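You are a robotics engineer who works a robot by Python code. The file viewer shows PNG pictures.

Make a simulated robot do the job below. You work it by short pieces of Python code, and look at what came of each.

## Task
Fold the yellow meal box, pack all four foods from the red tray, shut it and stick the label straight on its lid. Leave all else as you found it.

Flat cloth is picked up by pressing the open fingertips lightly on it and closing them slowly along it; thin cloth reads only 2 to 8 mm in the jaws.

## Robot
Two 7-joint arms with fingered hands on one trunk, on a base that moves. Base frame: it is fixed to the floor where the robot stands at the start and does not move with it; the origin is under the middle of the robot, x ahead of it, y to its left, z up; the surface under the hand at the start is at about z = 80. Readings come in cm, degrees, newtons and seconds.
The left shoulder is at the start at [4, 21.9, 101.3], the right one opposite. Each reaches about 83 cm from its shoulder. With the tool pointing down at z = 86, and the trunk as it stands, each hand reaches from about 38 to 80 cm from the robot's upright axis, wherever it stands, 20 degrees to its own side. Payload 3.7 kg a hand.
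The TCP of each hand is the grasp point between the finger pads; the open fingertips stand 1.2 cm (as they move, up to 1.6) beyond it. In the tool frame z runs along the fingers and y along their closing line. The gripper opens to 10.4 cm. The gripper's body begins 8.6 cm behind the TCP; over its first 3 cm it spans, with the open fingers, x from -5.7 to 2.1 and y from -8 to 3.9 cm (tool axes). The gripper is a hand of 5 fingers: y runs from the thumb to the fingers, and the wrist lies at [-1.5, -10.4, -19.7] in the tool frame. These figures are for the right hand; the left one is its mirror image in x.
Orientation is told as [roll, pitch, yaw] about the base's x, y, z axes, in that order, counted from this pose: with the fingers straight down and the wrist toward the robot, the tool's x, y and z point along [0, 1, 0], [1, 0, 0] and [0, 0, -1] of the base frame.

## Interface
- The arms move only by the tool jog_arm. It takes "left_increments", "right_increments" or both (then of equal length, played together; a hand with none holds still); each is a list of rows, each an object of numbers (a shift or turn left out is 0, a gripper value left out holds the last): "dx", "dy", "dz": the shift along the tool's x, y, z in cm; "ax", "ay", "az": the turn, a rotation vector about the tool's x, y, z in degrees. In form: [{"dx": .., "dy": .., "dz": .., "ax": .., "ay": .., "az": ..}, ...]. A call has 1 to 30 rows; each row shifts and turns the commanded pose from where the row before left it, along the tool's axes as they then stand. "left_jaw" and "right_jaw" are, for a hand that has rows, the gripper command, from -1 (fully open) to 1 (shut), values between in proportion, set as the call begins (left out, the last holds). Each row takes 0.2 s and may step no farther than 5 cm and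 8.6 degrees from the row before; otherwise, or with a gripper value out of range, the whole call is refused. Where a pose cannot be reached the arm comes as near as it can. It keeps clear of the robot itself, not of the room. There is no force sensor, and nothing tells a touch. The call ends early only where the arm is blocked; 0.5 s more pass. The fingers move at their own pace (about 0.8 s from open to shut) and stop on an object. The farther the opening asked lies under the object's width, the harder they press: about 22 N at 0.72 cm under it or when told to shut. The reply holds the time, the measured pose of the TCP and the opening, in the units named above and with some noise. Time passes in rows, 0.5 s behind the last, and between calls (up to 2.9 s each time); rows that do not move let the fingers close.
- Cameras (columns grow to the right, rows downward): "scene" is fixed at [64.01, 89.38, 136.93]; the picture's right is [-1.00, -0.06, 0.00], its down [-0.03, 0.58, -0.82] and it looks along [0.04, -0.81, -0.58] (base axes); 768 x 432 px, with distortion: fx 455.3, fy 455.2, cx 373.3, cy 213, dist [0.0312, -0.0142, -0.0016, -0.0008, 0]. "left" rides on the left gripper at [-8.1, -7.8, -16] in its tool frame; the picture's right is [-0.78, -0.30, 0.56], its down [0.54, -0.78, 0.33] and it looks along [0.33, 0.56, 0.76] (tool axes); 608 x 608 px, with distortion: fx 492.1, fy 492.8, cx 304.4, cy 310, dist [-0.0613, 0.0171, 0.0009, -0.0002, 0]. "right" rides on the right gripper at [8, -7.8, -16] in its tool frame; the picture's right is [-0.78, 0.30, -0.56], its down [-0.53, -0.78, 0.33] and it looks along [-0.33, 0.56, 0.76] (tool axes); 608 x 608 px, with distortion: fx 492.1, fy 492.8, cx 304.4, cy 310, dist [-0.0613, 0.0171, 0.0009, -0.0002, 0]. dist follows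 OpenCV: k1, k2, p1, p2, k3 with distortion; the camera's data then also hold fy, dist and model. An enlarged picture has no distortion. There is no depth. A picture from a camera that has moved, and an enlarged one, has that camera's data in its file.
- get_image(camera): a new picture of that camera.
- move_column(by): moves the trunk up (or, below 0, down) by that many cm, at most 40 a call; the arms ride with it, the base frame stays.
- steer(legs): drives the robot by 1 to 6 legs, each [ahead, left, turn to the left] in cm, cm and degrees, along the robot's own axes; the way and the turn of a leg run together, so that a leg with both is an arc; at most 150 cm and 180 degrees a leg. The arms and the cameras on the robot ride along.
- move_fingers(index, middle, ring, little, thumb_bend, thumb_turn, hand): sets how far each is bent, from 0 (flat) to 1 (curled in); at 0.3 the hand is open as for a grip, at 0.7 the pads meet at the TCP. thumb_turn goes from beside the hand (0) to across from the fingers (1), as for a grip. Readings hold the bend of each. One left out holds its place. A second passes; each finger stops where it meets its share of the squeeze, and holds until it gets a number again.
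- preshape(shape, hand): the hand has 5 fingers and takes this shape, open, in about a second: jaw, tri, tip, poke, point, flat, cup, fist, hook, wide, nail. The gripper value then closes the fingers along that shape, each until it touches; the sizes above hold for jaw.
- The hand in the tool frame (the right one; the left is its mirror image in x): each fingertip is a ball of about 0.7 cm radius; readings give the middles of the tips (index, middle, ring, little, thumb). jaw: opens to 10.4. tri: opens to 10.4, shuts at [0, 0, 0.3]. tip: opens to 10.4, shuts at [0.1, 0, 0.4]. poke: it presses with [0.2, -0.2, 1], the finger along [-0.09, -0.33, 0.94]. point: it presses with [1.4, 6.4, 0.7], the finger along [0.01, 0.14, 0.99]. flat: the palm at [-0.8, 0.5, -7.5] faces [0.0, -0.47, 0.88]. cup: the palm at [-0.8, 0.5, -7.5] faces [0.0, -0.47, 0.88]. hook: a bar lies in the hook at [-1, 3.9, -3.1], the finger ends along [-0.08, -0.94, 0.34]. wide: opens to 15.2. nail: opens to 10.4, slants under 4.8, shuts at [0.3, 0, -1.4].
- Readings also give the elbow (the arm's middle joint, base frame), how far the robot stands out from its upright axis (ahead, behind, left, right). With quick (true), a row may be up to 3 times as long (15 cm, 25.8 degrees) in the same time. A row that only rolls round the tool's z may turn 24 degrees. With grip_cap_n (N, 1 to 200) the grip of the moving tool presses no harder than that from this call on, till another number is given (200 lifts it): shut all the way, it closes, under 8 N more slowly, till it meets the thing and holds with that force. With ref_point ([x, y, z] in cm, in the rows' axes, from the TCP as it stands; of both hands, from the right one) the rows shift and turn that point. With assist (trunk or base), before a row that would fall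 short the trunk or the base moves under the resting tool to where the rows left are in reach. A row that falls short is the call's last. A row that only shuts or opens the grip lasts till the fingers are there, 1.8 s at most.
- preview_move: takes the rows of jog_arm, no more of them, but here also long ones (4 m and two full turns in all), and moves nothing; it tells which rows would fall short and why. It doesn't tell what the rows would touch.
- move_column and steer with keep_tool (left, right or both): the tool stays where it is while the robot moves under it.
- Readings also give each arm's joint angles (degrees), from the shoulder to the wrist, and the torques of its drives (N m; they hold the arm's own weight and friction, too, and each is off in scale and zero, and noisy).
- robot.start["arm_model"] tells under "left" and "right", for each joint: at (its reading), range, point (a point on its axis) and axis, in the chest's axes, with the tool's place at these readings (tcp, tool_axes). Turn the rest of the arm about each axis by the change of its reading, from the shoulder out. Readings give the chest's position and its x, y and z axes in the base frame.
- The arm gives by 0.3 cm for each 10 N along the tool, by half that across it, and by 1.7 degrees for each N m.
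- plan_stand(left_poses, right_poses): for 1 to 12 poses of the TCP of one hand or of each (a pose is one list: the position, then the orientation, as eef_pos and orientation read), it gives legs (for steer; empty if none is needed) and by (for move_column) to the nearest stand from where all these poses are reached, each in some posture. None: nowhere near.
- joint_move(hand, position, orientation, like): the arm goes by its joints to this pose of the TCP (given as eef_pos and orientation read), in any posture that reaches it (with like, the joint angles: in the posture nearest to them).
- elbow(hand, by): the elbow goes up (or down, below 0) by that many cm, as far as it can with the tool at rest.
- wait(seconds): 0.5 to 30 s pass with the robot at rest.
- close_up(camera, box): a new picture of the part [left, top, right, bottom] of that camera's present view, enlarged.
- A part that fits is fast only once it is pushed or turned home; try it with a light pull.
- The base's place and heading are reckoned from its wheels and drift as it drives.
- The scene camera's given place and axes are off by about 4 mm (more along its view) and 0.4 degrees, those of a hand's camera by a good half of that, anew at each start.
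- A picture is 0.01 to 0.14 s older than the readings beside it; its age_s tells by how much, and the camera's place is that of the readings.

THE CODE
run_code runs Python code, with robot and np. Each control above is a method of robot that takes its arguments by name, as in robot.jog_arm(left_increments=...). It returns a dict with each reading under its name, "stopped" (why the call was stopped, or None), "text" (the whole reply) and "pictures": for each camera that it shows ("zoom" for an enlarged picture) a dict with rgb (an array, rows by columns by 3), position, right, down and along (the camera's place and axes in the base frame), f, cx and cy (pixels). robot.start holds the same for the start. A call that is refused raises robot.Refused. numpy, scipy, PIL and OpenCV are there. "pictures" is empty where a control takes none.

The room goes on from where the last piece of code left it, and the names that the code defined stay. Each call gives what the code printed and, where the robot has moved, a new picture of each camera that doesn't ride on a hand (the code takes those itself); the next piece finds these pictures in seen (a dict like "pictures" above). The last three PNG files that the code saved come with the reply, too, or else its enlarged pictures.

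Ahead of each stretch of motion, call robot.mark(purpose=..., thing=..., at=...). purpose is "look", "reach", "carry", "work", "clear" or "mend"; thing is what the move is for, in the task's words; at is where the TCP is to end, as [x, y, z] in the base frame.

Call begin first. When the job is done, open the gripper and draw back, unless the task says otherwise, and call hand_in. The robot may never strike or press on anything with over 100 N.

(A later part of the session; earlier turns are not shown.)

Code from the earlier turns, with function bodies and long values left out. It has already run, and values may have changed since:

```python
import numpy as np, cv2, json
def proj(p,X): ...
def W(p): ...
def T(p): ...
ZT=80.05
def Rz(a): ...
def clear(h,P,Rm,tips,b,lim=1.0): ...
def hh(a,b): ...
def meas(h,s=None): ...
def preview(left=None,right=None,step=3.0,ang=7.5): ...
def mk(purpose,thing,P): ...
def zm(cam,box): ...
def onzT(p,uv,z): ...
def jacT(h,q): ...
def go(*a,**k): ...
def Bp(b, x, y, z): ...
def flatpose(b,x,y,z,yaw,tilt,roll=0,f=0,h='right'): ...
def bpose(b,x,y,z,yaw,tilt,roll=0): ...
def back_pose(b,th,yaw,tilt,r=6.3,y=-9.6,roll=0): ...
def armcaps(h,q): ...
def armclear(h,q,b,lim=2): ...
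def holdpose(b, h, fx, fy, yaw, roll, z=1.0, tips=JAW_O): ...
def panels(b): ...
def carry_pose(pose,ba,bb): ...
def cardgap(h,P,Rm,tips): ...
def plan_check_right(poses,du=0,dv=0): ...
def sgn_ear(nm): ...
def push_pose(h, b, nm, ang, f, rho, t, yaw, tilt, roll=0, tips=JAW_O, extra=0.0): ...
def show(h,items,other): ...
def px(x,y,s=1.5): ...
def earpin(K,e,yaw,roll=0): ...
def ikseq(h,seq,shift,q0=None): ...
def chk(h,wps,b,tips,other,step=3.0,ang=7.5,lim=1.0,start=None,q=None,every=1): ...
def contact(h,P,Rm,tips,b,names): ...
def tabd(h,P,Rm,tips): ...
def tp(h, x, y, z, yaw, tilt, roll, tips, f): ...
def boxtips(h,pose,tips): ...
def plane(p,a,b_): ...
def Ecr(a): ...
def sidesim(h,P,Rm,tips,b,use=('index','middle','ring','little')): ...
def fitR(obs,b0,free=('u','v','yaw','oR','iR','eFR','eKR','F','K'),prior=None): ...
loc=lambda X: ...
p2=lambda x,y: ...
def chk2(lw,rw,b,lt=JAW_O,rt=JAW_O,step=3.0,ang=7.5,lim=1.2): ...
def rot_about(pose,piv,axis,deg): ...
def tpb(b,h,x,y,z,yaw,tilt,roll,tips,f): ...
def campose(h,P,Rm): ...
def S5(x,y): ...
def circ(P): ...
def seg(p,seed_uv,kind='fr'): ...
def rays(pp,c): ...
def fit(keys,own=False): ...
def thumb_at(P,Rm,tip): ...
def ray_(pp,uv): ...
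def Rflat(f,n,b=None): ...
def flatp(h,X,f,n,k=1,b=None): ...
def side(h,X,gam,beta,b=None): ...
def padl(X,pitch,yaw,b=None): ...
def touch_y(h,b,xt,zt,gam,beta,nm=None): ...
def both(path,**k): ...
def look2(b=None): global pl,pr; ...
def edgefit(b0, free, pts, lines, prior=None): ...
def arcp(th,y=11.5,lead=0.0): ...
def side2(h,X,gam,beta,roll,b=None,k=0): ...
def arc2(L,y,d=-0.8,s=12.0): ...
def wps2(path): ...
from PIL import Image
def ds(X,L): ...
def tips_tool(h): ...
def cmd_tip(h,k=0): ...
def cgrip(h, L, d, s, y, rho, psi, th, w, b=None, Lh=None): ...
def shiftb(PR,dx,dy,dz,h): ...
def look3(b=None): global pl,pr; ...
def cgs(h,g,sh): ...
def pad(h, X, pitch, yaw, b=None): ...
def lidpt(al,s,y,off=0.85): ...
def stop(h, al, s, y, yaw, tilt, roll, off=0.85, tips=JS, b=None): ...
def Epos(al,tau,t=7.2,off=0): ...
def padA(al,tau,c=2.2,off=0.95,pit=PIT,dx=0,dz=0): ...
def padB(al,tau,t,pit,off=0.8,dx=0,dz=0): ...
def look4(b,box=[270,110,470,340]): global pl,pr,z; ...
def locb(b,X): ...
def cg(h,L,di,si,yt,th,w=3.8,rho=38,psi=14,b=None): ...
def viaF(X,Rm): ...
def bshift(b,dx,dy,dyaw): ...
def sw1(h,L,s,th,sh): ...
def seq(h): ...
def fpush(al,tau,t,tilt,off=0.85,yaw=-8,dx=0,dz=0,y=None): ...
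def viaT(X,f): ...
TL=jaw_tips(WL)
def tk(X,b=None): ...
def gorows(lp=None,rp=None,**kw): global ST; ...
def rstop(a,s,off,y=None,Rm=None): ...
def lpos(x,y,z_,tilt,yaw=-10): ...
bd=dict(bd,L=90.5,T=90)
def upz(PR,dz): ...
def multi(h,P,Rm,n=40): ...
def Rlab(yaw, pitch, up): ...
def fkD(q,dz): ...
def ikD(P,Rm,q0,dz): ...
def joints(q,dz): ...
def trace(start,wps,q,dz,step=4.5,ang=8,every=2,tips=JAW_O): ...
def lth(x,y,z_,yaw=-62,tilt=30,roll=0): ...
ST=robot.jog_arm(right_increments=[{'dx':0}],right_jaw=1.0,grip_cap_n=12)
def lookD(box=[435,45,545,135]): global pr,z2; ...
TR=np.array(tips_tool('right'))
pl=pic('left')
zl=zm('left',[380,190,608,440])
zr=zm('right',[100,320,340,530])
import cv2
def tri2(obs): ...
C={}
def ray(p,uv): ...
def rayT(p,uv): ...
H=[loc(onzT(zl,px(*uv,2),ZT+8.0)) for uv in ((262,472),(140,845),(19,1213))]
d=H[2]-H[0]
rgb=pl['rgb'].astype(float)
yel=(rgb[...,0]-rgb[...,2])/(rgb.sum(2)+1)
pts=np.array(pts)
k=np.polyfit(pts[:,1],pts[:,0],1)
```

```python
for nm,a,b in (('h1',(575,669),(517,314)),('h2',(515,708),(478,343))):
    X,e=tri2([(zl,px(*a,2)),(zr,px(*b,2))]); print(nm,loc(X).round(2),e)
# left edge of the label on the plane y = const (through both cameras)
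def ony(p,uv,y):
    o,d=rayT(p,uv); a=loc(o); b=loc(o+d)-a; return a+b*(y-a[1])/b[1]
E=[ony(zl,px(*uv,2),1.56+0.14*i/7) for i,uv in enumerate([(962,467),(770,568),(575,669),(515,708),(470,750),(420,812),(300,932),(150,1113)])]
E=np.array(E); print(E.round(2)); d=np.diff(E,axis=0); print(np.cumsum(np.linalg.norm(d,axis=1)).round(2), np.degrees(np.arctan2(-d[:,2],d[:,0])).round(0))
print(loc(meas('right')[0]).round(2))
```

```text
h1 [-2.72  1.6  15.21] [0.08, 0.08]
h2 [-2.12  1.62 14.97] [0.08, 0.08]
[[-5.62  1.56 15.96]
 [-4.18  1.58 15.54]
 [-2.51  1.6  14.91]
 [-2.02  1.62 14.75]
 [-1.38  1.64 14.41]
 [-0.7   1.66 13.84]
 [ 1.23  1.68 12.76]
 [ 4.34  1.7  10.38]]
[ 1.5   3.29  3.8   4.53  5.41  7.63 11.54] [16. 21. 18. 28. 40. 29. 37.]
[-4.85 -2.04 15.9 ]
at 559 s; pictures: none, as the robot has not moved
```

```python
from scipy.optimize import minimize
NS=11; ls=(11.45-3.25)/NS
def lidz(x): return 8.0-0.45*(8.2-x)/15.8
def shape(z,pitch,k,floor=True):
    a0=np.radians(pitch+4); p0=np.array([0.3*np.cos(np.radians(pitch)),z-0.3*np.sin(np.radians(pitch))+0.0])+1.95*np.array([np.cos(a0),-np.sin(a0)])
    def pts(th):
        a=a0+np.cumsum(th); return p0+np.vstack([[0,0],np.cumsum(ls*np.c_[np.cos(a),-np.sin(a)],0)])
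    def En(th):
        P=pts(th); e=0.5*k*(th@th)+((P[1:,1]+P[:-1,1])/2).sum()
        if floor: e+=2000*(np.minimum(P[:,1]-lidz(P[:,0]-4.5)-0.03,0)**2).sum()
        return e
    return pts(minimize(En,np.zeros(NS),method='BFGS').x)
for k in (300,400,500,600): print(k,shape(15.9,12,k,False)[-1].round(2),'obs',(4.2+4.85,10.65))
for z_,p_ in ((13.5,12),(13.2,12),(13.0,14),(12.5,16),(12,18),(11.5,20),(11,22),(10.5,25),(10,28),(9.8,30)):
    S=shape(z_,p_,400); print(z_,p_,S[-1].round(2),'TCPx',round(5.72-S[-1,0],2),(S[:,1]-lidz(S[:,0]-4.5)).round(1))
for p_ in (20,25,28,32,36):
    for z_ in (10.6,10.2,9.8):
        P=Bp(bd,-4.4,-1.95,z_); Rm=Rlab(2.4,p_,True); print(p_,z_,clear('right',P,Rm,TR,bd,1.5))
```

```text
300 [ 8.57 10.27] obs (9.05, 10.65)
400 [ 8.97 10.78] obs (9.05, 10.65)
500 [ 9.21 11.14] obs (9.05, 10.65)
600 [ 9.37 11.41] obs (9.05, 10.65)
13.5 12 [8.97 8.38] TCPx -3.25 [5.2 4.9 4.6 4.2 3.8 3.3 2.9 2.4 1.9 1.4 1.  0.5]
13.2 12 [8.97 8.08] TCPx -3.25 [4.9 4.6 4.3 3.9 3.5 3.  2.6 2.1 1.6 1.1 0.7 0.2]
13.0 14 [9.04 7.93] TCPx -3.32 [4.6 4.3 4.  3.6 3.2 2.7 2.3 1.8 1.4 0.9 0.5 0. ]
12.5 16 [9.37 7.93] TCPx -3.65 [4.1 3.7 3.4 3.  2.7 2.3 1.9 1.5 1.1 0.8 0.4 0. ]
12 18 [9.63 7.94] TCPx -3.91 [3.5 3.2 2.8 2.5 2.2 1.8 1.5 1.2 0.9 0.6 0.3 0. ]
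11.5 20 [9.8  7.95] TCPx -4.08 [2.9 2.6 2.3 2.  1.7 1.4 1.1 0.9 0.6 0.4 0.2 0. ]
11 22 [9.91 7.95] TCPx -4.19 [2.3 2.  1.7 1.4 1.1 0.9 0.7 0.5 0.4 0.3 0.1 0. ]
10.5 25 [9.94 7.95] TCPx -4.22 [1.7 1.4 1.1 0.8 0.6 0.4 0.3 0.2 0.1 0.1 0.  0. ]
10 28 [9.97 7.95] TCPx -4.25 [1.1 0.8 0.5 0.3 0.2 0.1 0.  0.  0.  0.  0.  0. ]
9.8 30 [9.96 7.95] TCPx -4.24 [0.9 0.5 0.3 0.1 0.1 0.  0.  0.  0.  0.  0.  0. ]
20 10.6 {}
20 10.2 {'F': ('thumb_p', 1.2), 'L': ('thumb_m', 1.1), 'T': ('thumb_m', 1.3)}
20 9.8 {'F': ('thumb_m', 0.8), 'L': ('thumb_m', 0.7), 'T': ('thumb_m', 0.9)}
25 10.6 {}
25 10.2 {'L': ('thumb_tip', 1.2)}
25 9.8 {'F': ('thumb_m', 1.1), 'L': ('thumb_tip', 0.8), 'T': ('thumb_m', 1.1)}
28 10.6 {}
28 10.2 {'L': ('thumb_tip', 1.2)}
28 9.8 {'F': ('thumb_m', 1.4), 'L': ('thumb_tip', 0.8), 'T': ('thumb_m', 1.3)}
32 10.6 {}
32 10.2 {'L': ('thumb_tip', 1.2)}
32 9.8 {'L': ('thumb_tip', 0.8)}
36 10.6 {}
36 10.2 {'L': ('thumb_tip', 1.2)}
36 9.8 {'L': ('thumb_tip', 0.8)}
at 559 s; pictures: none, as the robot has not moved
```

```python
YL=2.45
mk('carry','label',Bp(bd,-4.25,-1.97,9.8))
go(right=[(Bp(bd,-3.3,-1.97,13.6),Rlab(YL,12,True),0.7)])
robot.wait(seconds=0.5) if False else None
def two(bl=[340,200,608,480],br=[80,320,340,580]):
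    global zl,zr
    zl=zm('left',bl); zr=zm('right',br)
    for p,n in ((zl,'l'),(zr,'r')):
        Image.fromarray(np.clip(p['rgb']*1.4,0,255).astype(np.uint8)).resize((p['rgb'].shape[1]*2,p['rgb'].shape[0]*2),Image.LANCZOS).save(f'/tmp/{n}.png')
two()
```

```text
t 560.1 stopped None
left P [57.18 53.54 96.38] ytr [-58.8  29.9  -0.3] err [ 0.1   0.17 -0.11] [-0.   0.3  0.1] w 5.39 q [ 68  26 -25  74  84 -74 -31] tau [16.55, 1.32, 4.58, 4.26, 0.44, 0.93, 0.04]
   tips [[58.33, 50.51, 97.71], [59.71, 51.42, 97.74], [61.18, 52.42, 98.11], [62.07, 53.59, 99.11], [55.71, 56.0, 94.38]] bend [0.49, 0.5, 0.49, 0.5, 0.49, 1.0]
right P [50.86 46.17 93.69] ytr [ 2.2 78.1 -0.1] err [0.03 0.09 0.04] [-0.1 -0.1 -0.2] w 0.01 q [ 73  13 -95 104 137  92 -86] tau [10.24, -0.89, 6.37, 0.65, -0.82, -0.19, -0.11]
   tips [[51.22, 47.06, 94.28], [51.31, 45.25, 94.22], [44.59, 43.47, 94.61], [43.99, 42.18, 94.56], [50.96, 46.18, 93.31]] bend [0.7, 0.7, 1.0, 1.0, 0.7, 1.0]
at 560 s; pictures: scene, l.png, r.png
```

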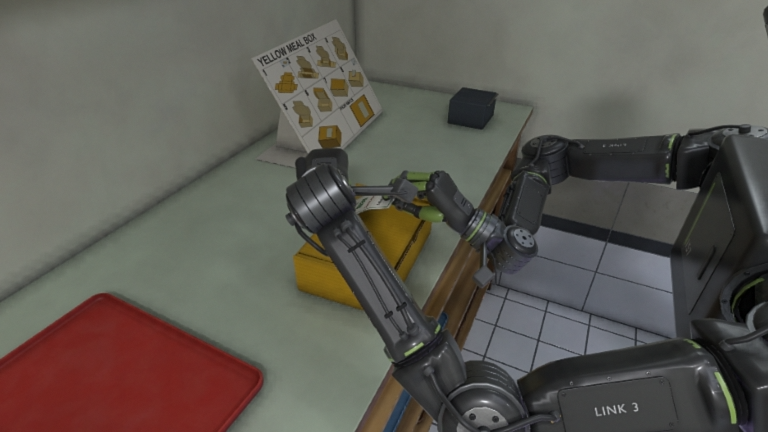

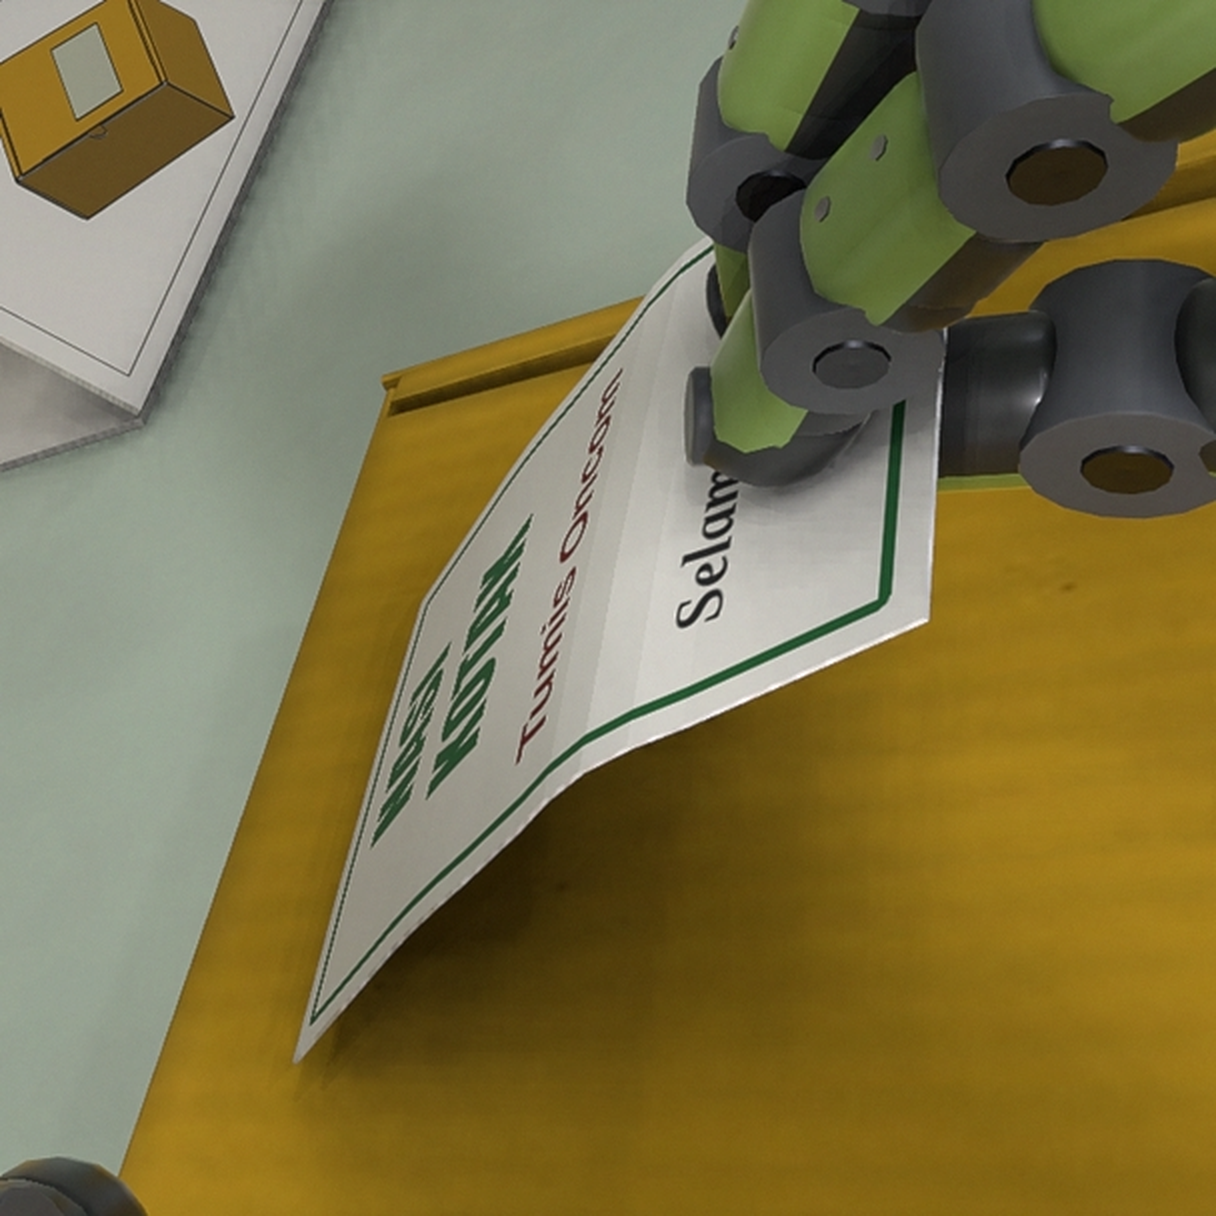

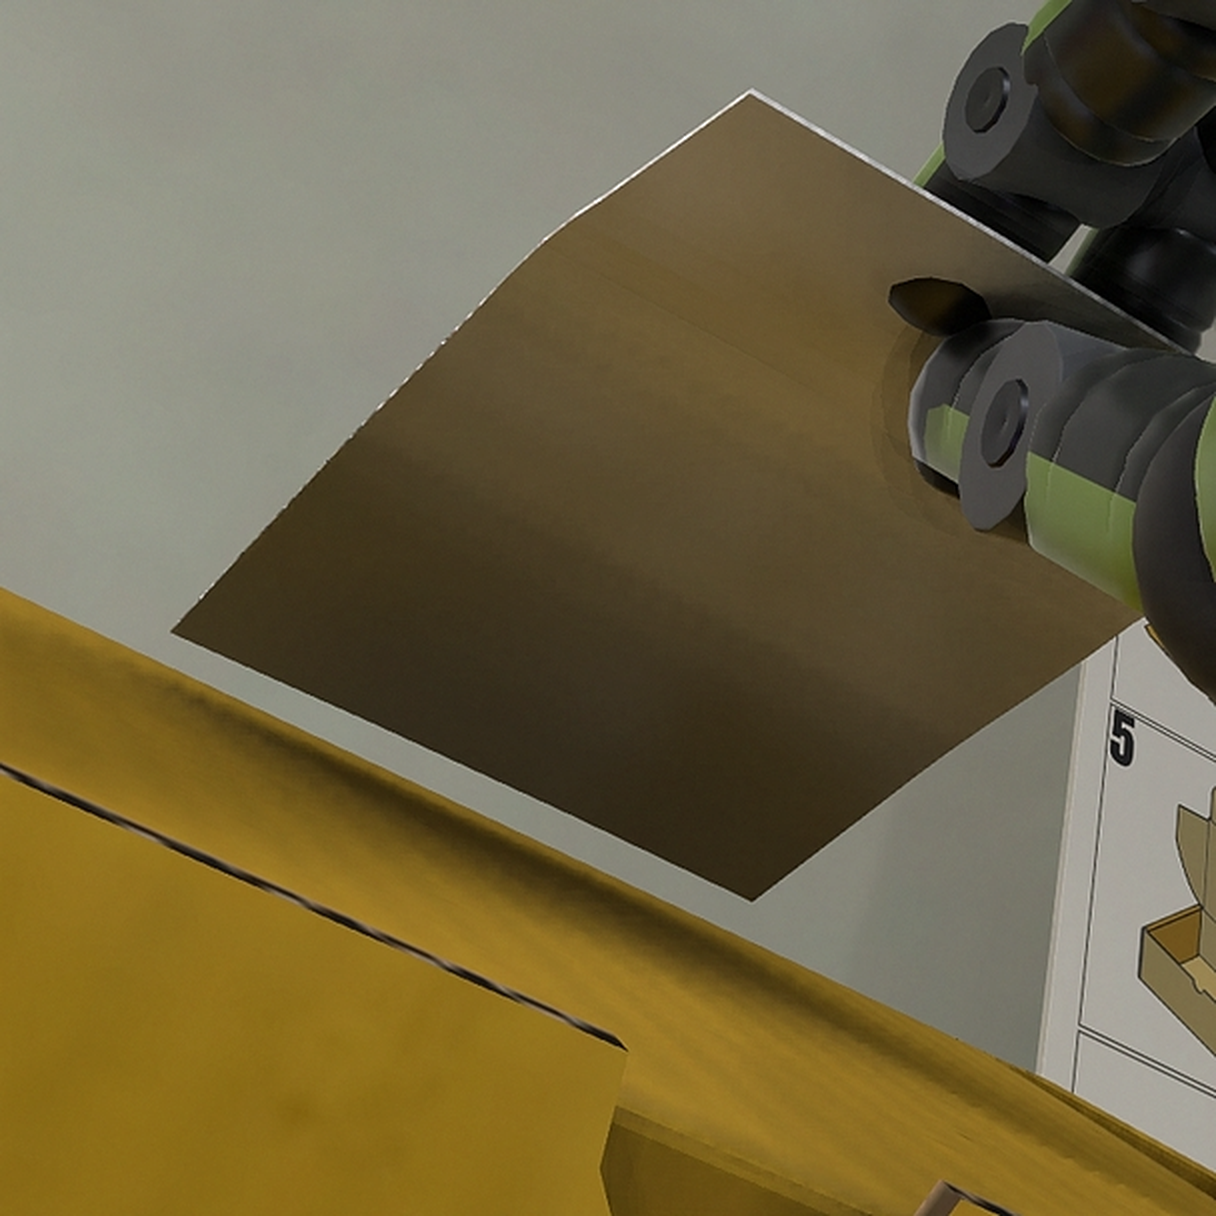

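```python
C={}
for nm,a,b in (('far-left',(296,1063),(171,631)),('near-left',(929,622),(751,91)),('far-right',(419,606),(753,901))):
    X,e=tri2([(zl,px(*a,2)),(zr,px(*b,2))]); C[nm]=loc(X); print(nm,loc(X).round(2),e)
d=C['far-left']-C['near-left']; print('side dir',np.degrees(np.arctan2(d[1],d[0])))
d=C['far-left']-C['far-right']; print('far edge',d.round(2),np.linalg.norm(d),np.degrees(np.arctan2(-d[0],d[1])))
H=[loc(onzT(zl,px(*uv,2),ZT+8.0)) for uv in ((388,392),(275,715),(120,1172))]
print(np.round(H,2)); d=H[2]-H[0]; print('hinge dir',np.degrees(np.arctan2(-d[0],d[1])))
S_=[loc(onzT(zl,px(*uv,2),ZT+8.0)) for uv in ((383,377),(641,298),(1180,165),(1215,152))]; print(np.round(S_,2))
print('notch',[loc(onzT(zr,px(*uv,2),ZT+7.85)).round(2) for uv in ((627,1049),(947,1184),(2,768))])
```

```text
far-left [5.52 1.68 8.32] [0.02, 0.02]
near-left [-4.32  1.71 13.9 ] [0.01, 0.01]
far-right [ 5.69 -5.96  8.41] [0.04, 0.04]
side dir -0.17468171338858518
far edge [-0.17  7.64 -0.09] 7.642421082353419 1.2746957403083945
[[  8.1  -11.87   8.  ]
 [  8.12  -4.65   8.  ]
 [  8.06   3.     8.  ]]
hinge dir 0.15412411921028654
[[  8.33 -12.35   8.  ]
 [  3.54 -12.33   8.  ]
 [ -4.06 -11.6    8.  ]
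 [ -4.47 -11.66   8.  ]]
notch [array([-9.16,  1.31,  7.85]), array([-8.8 , -0.96,  7.85]), array([-9.06,  4.7 ,  7.85])]
at 560 s; pictures: none, as the robot has not moved
```

```python
YL=2.35
rp=[(Bp(bd,x+0.05,-1.95,z_),Rlab(YL,p_,True)) for x,z_,p_ in ((-3.27,13.25,12.5),(-3.35,12.95,14),(-3.65,12.5,16),(-3.91,12,18),(-4.08,11.5,20),(-4.19,11,22),(-4.22,10.55,23.5),(-4.24,10.15,25),(-4.25,9.85,26),(-4.25,9.8,26))]
ss=[0.03,0.1,0.22,0.37,0.53,0.68,0.81,0.91,0.97,1.0]
lp=[lth(2+2.6*min(1,s*1.4),7.5-9.6*s,14.5-4.5*s**1.5) for s in ss]
for a,b in zip(lp,rp): print(hh(('left',*a,TL),('right',*b,TR)),clear('left',*a,TL,bd,1.5),clear('right',*b,TR,bd,1.0))
preview(left=lp,right=rp)
```

```text
(7.2, 'index_tip', 'index_tip') {} {}
(7.3, 'index_tip', 'index_tip') {} {}
(7.4, 'thumb_tip', 'index_tip') {} {}
(6.9, 'thumb_tip', 'index_tip') {} {}
(6.6, 'thumb_m', 'index_tip') {} {}
(6.6, 'thumb_m', 'index_tip') {} {}
(6.3, 'thumb_m', 'index_tip') {} {}
(5.6, 'camera', 'palm') {} {}
(5.1, 'camera', 'palm') {} {'L': ('thumb_tip', 0.9)}
(4.8, 'camera', 'palm') {'L': ('thumb_tip', 1.3)} {'L': ('thumb_tip', 0.8)}
rows 4 every row is in reach
left fingertips at the last pose, as now bent (base frame): [[72.5, 13.5, 93.4], [74.2, 13.7, 93.4], [75.8, 14.1, 93.8], [77.1, 14.8, 94.9], [72.3, 19.5, 90.0]]
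right fingertips at the last pose, as now bent (base frame): [[64.9, 23.3, 90.3], [64.2, 21.6, 90.3], [57.5, 22.5, 92.4], [56.6, 21.6, 92.4], [64.1, 22.7, 89.4]]
at 560 s; pictures: scene
```

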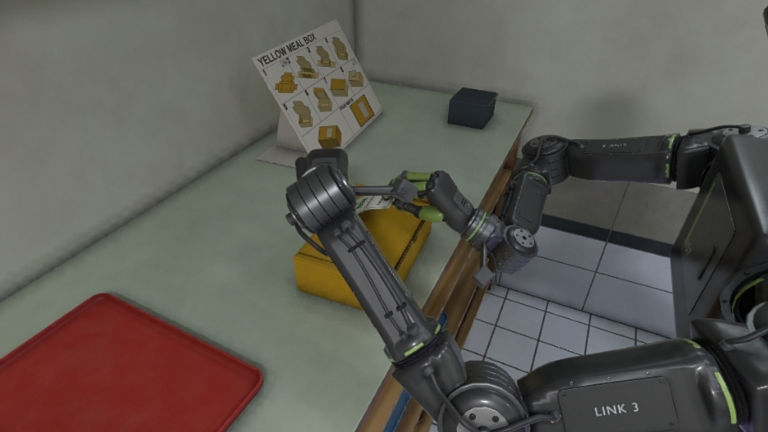

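```python
mk('carry','label',rp[-1][0])
gorows(lp,rp)
look4(bd,[280,130,500,320])
```

```text
t 563.0 stopped None
left P [60.24 44.03 92.19] ytr [-58.8  29.9  -0.3] err [0.04 0.11 0.2 ] [-0.   0.3  0.1] w 5.39 q [ 68  14 -31  67  76 -65 -31] tau [18.21, 0.65, 4.13, 4.44, 0.35, 0.85, 0.14]
   tips [[61.38, 41.0, 93.52], [62.76, 41.92, 93.55], [64.23, 42.91, 93.92], [65.12, 44.09, 94.92], [58.76, 46.5, 90.19]] bend [0.49, 0.5, 0.49, 0.5, 0.49, 1.0]
right P [50.06 45.91 89.89] ytr [ 2.3 64.1  0. ] err [ 0.13 -0.14  0.04] [ 0.  -0.1 -0.1] w 0.01 q [ 69  13 -88 109 148  92 -94] tau [10.75, -0.55, 6.35, 0.83, -0.93, -0.46, -0.09]
   tips [[50.59, 46.95, 90.35], [50.6, 44.87, 90.24], [44.21, 43.22, 92.31], [43.62, 41.93, 92.42], [50.15, 45.93, 89.4]] bend [0.7, 0.7, 1.0, 1.0, 0.7, 1.0]
left [[7.0, -7.6, 13.5], [8.4, -6.8, 13.5], [9.9, -5.9, 13.9], [10.9, -4.7, 14.9], [4.6, -2.0, 10.1]]
right [[-3.5, -1.1, 10.3], [-3.6, -3.2, 10.2], [-10.1, -4.5, 12.3], [-10.7, -5.7, 12.4], [-4.0, -2.1, 9.4]]
at 563 s; pictures: scene, l.png, r.png, z.png
```

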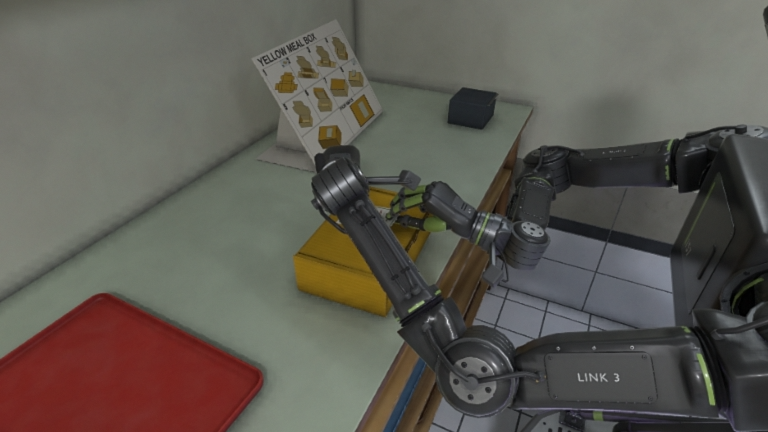

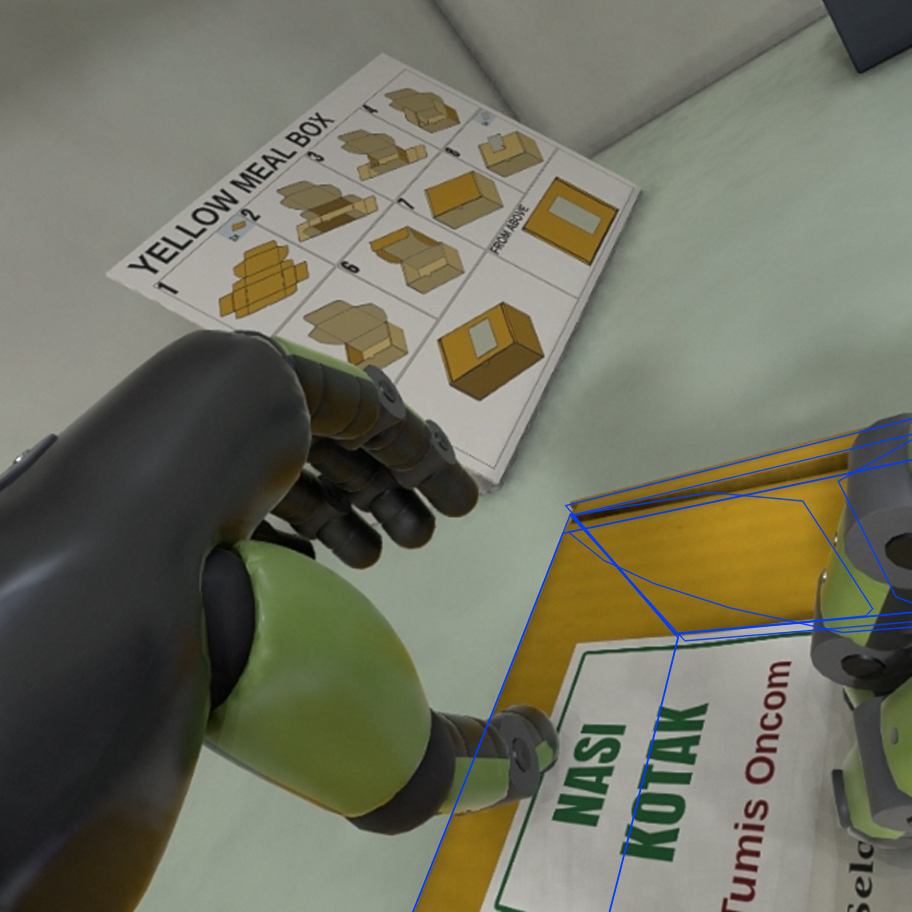

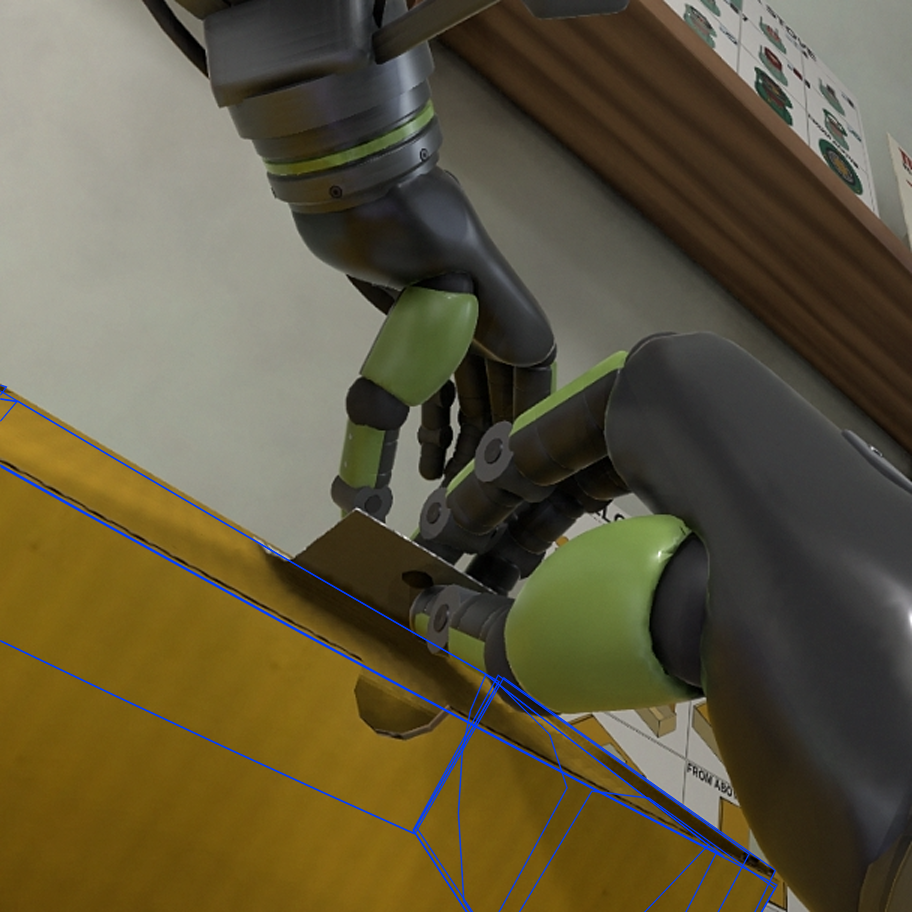

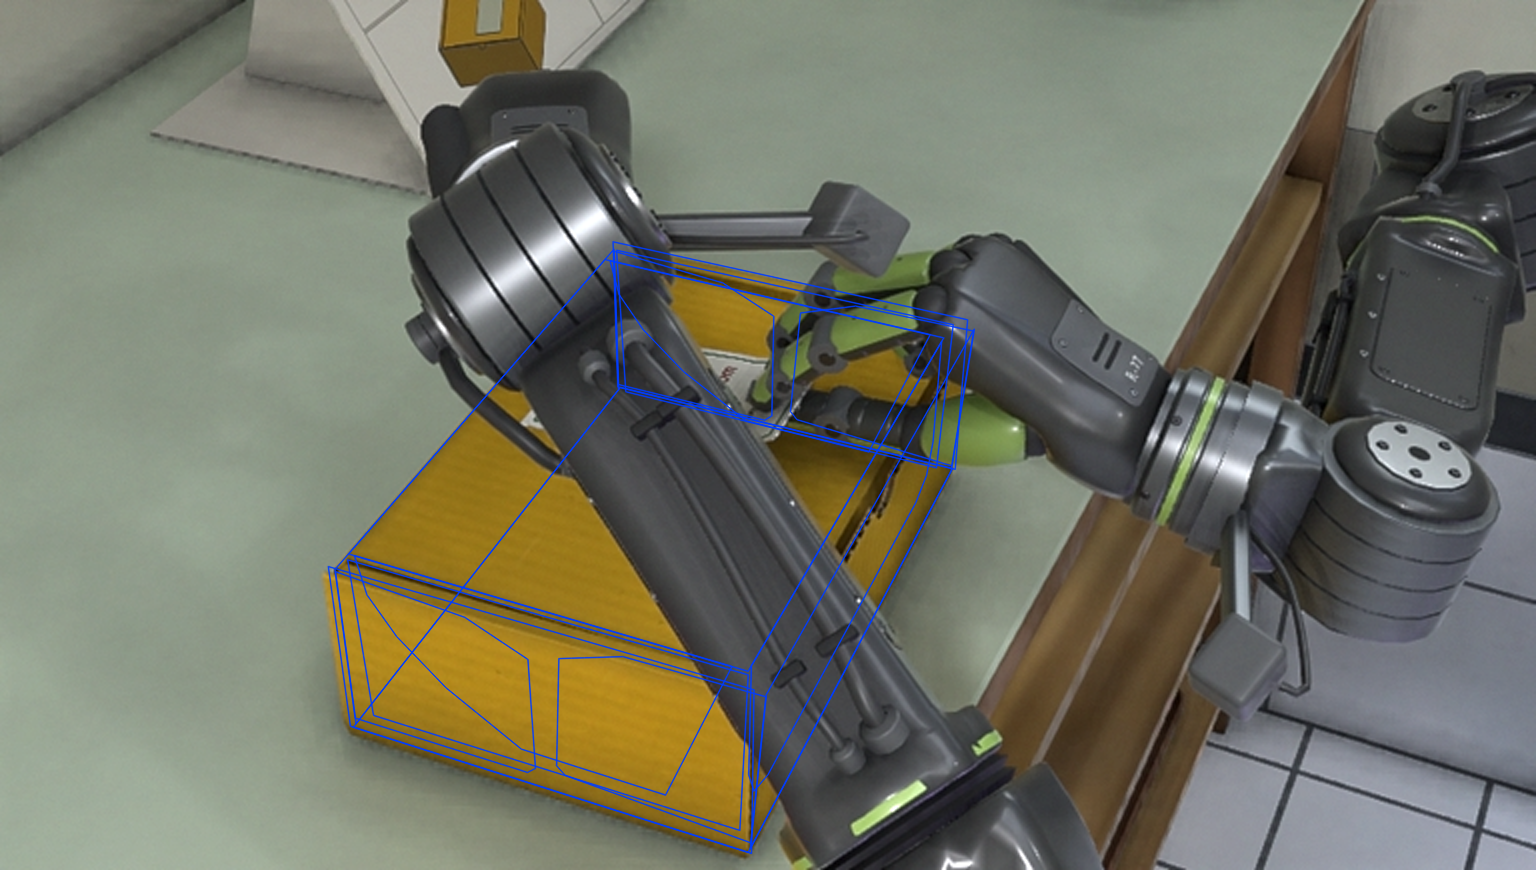

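```python
zl=zm('left',[260,330,608,608])
Image.fromarray(np.clip(zl['rgb']*1.4,0,255).astype(np.uint8)).resize((1216,1216),Image.LANCZOS).save('/tmp/l.png')
def lidmap(p,name='/tmp/m.png',s=40,xr=(-11,10),yr=(-14,13),dz=0.03):
    # top view of the lid plane: up = +x, left = +y
    xs=np.arange(xr[1],xr[0],-1/s); ys=np.arange(yr[1],yr[0],-1/s)
    X,Y=np.meshgrid(xs,ys,indexing='ij'); Z=lidz(X)+dz
    o=Bp(bd,0,0,0); P=o+np.stack([X,Y,Z],-1).reshape(-1,3)@Rz(bd['yaw']).T
    A=W(np.zeros(3)); M=np.array([W(e)-A for e in np.eye(3)]); Pw=A+P@M
    uv=proj(p,Pw).reshape(*X.shape,2).astype(np.float32)
    im=cv2.remap(p['rgb'],uv[...,0],uv[...,1],cv2.INTER_CUBIC)
    return im,xs,ys
im,xs,ys=lidmap(zl)
def drawmap(im,xs,ys,name='/tmp/m.png'):
    v=np.clip(im*1.4,0,255).astype(np.uint8).copy(); s=1/(xs[0]-xs[1])
    f=lambda x,y:(int(round((ys[0]-y)*s)),int(round((xs[0]-x)*s)))
    cv2.rectangle(v,f(5.72,1.77),f(-5.72,-5.89),(255,0,0),1); cv2.rectangle(v,f(8.1,11.1),f(-7.6,-11.1),(0,0,255),1)
    Image.fromarray(v).save(name)
drawmap(im,xs,ys)
def edges(im,xs,ys):
    f=im.astype(float); s=1/(xs[0]-xs[1]); wh=f[...,2]/(f[...,0]+1)
    def scan(line,co,thr,up):
        k=np.where(line>thr if up else line<thr)[0]
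        return co[k[0]] if len(k) else np.nan
    return wh
wh=edges(im,xs,ys); ix=lambda x:int(round((xs[0]-x)*40)); iy=lambda y:int(round((ys[0]-y)*40))
for y in (-5.6,-5.2,-4.8,-1.5,-1,-0.5,0,0.4):
    col=wh[ix(7.5):ix(4),iy(y)]; k=np.where(col>0.55)[0][0]
    col2=wh[ix(9.5):ix(7),iy(y)]; k2=np.where(col2<0.55)[0]
    print(y,'label',round(7.5-k/40,2),'hinge',round(9.5-k2[0]/40,2) if len(k2) else None)
for x in (5.4,4.5,3.5,2.5,1.5,0.5):
    row=wh[ix(x),iy(-4):iy(-8)][::-1]; k=np.where(row>0.55)[0][0]; print(x,'right edge',round(-8+k/40,2))
```

```text
-5.6 label 5.7 hinge 7.92
-5.2 label 5.7 hinge 7.9
-4.8 label 5.72 hinge 7.9
-1.5 label 7.5 hinge None
-1 label 7.5 hinge 8.43
-0.5 label 5.8 hinge 7.92
0 label 5.8 hinge 7.92
0.4 label 5.82 hinge 7.9
5.4 right edge -6.22
4.5 right edge -6.22
3.5 right edge -6.25
2.5 right edge -6.25
1.5 right edge -6.28
0.5 right edge -6.35
at 563 s; pictures: l.png, m.png
```

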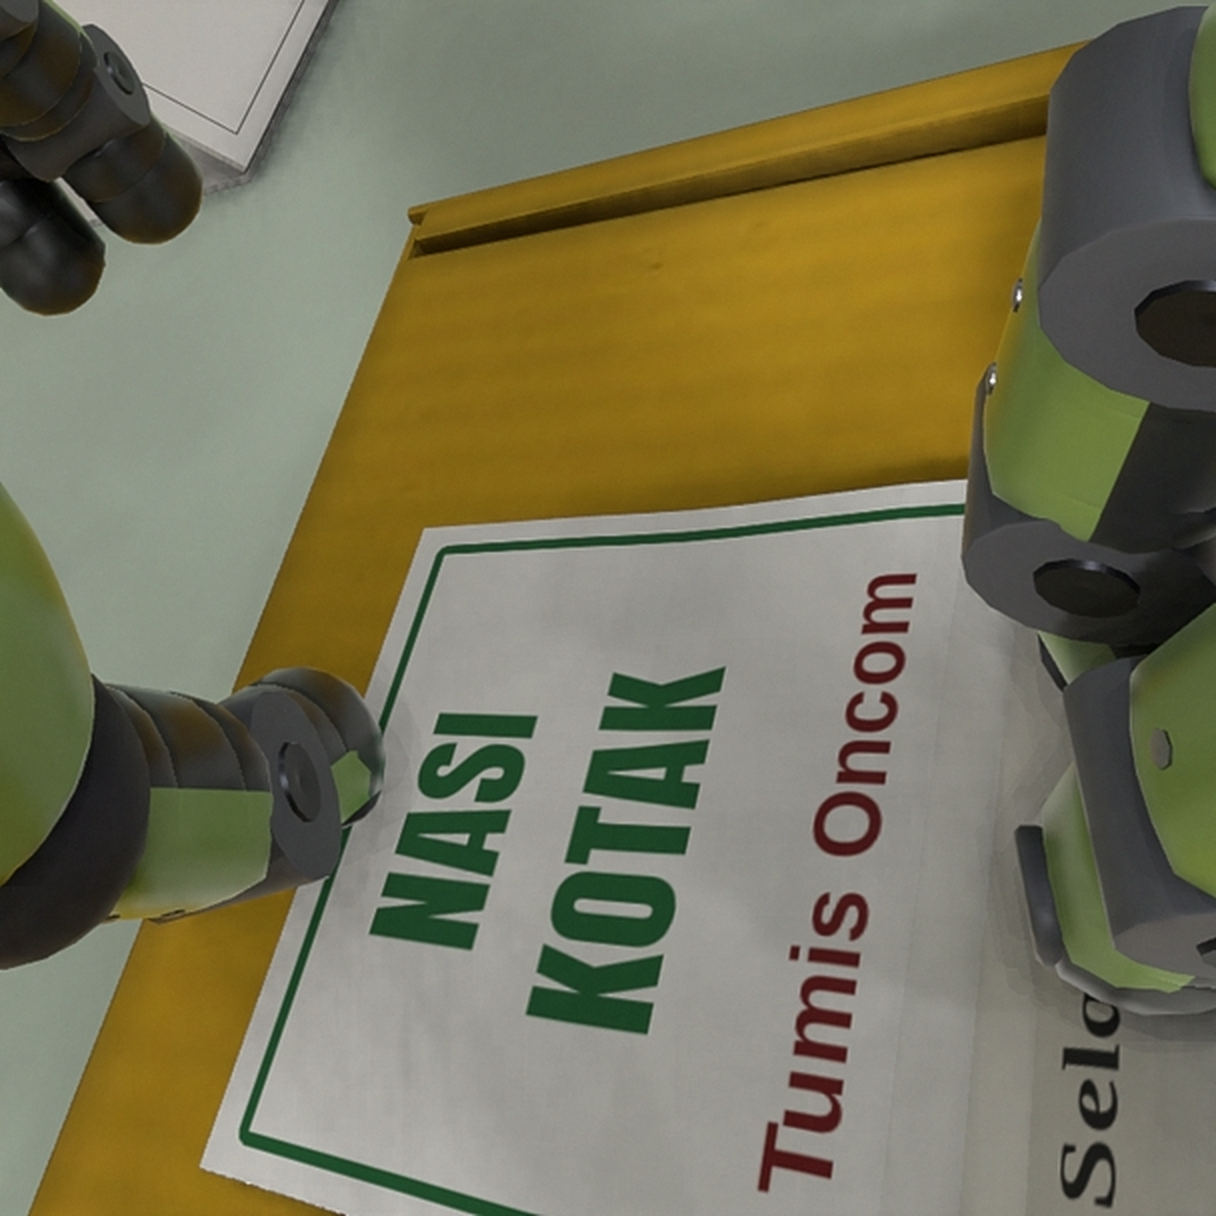

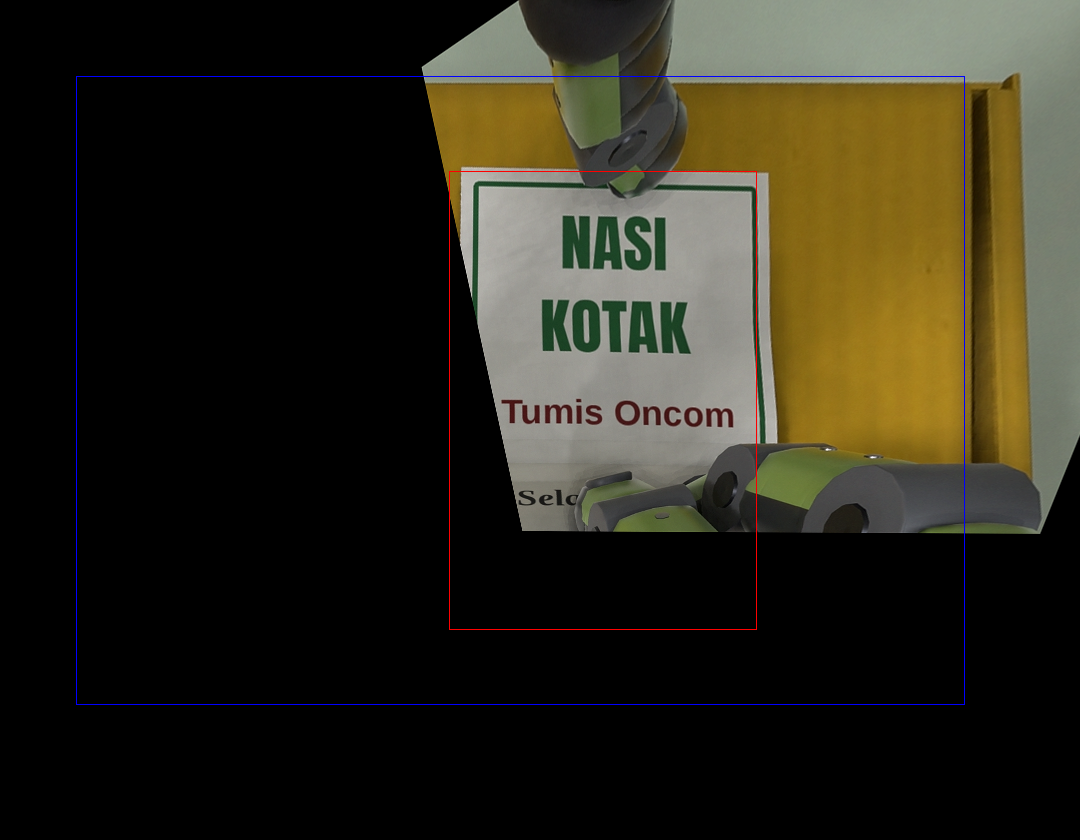

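```python
tq0=np.array(ST['left']['joint_torques']) if 'left' in ST and isinstance(ST['left'],dict) and 'joint_torques' in ST['left'] else None
mk('work','label',lth(5.05,-2.2,8.1)[0])
gorows([lth(4.85,-2.15,9.4),lth(5.0,-2.2,8.9),lth(5.05,-2.2,8.55),lth(5.05,-2.2,8.3),lth(5.05,-2.2,8.1)])
look4(bd,[280,130,500,320])
```

```text
t 564.5 stopped None
left P [60.47 44.03 90.77] ytr [-58.8  29.8  -0.3] err [-0.18  0.18  0.68] [0.  0.3 0.1] w 5.26 q [ 67  14 -31  65  76 -64 -33] tau [12.82, -0.34, 0.85, 2.31, -0.3, 0.17, -0.11]
   tips [[61.62, 41.0, 92.09], [63.0, 41.92, 92.12], [64.47, 42.91, 92.49], [65.36, 44.09, 93.5], [59.11, 46.3, 88.91]] bend [0.49, 0.5, 0.49, 0.5, 0.5, 1.0]
right P [50.05 45.91 89.9 ] ytr [ 2.3 64.1  0. ] err [ 0.12 -0.14  0.05] [ 0.  -0.1 -0.1] w 0.01 q [ 69  13 -88 108 148  91 -94] tau [10.35, -2.31, 5.93, 1.57, -0.9, -0.73, -0.06]
   tips [[50.61, 46.77, 90.32], [50.64, 45.02, 90.28], [44.2, 43.21, 92.32], [43.61, 41.93, 92.43], [50.14, 45.93, 89.36]] bend [0.7, 0.71, 1.0, 1.0, 0.7, 1.0]
left [[7.2, -7.6, 12.0], [8.6, -6.8, 12.1], [10.2, -5.9, 12.4], [11.1, -4.7, 13.4], [5.0, -2.2, 8.9]]
right [[-3.5, -1.3, 10.3], [-3.6, -3.0, 10.2], [-10.1, -4.5, 12.3], [-10.7, -5.7, 12.4], [-4.0, -2.1, 9.3]]
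at 564 s; pictures: scene, l.png, r.png, z.png
```

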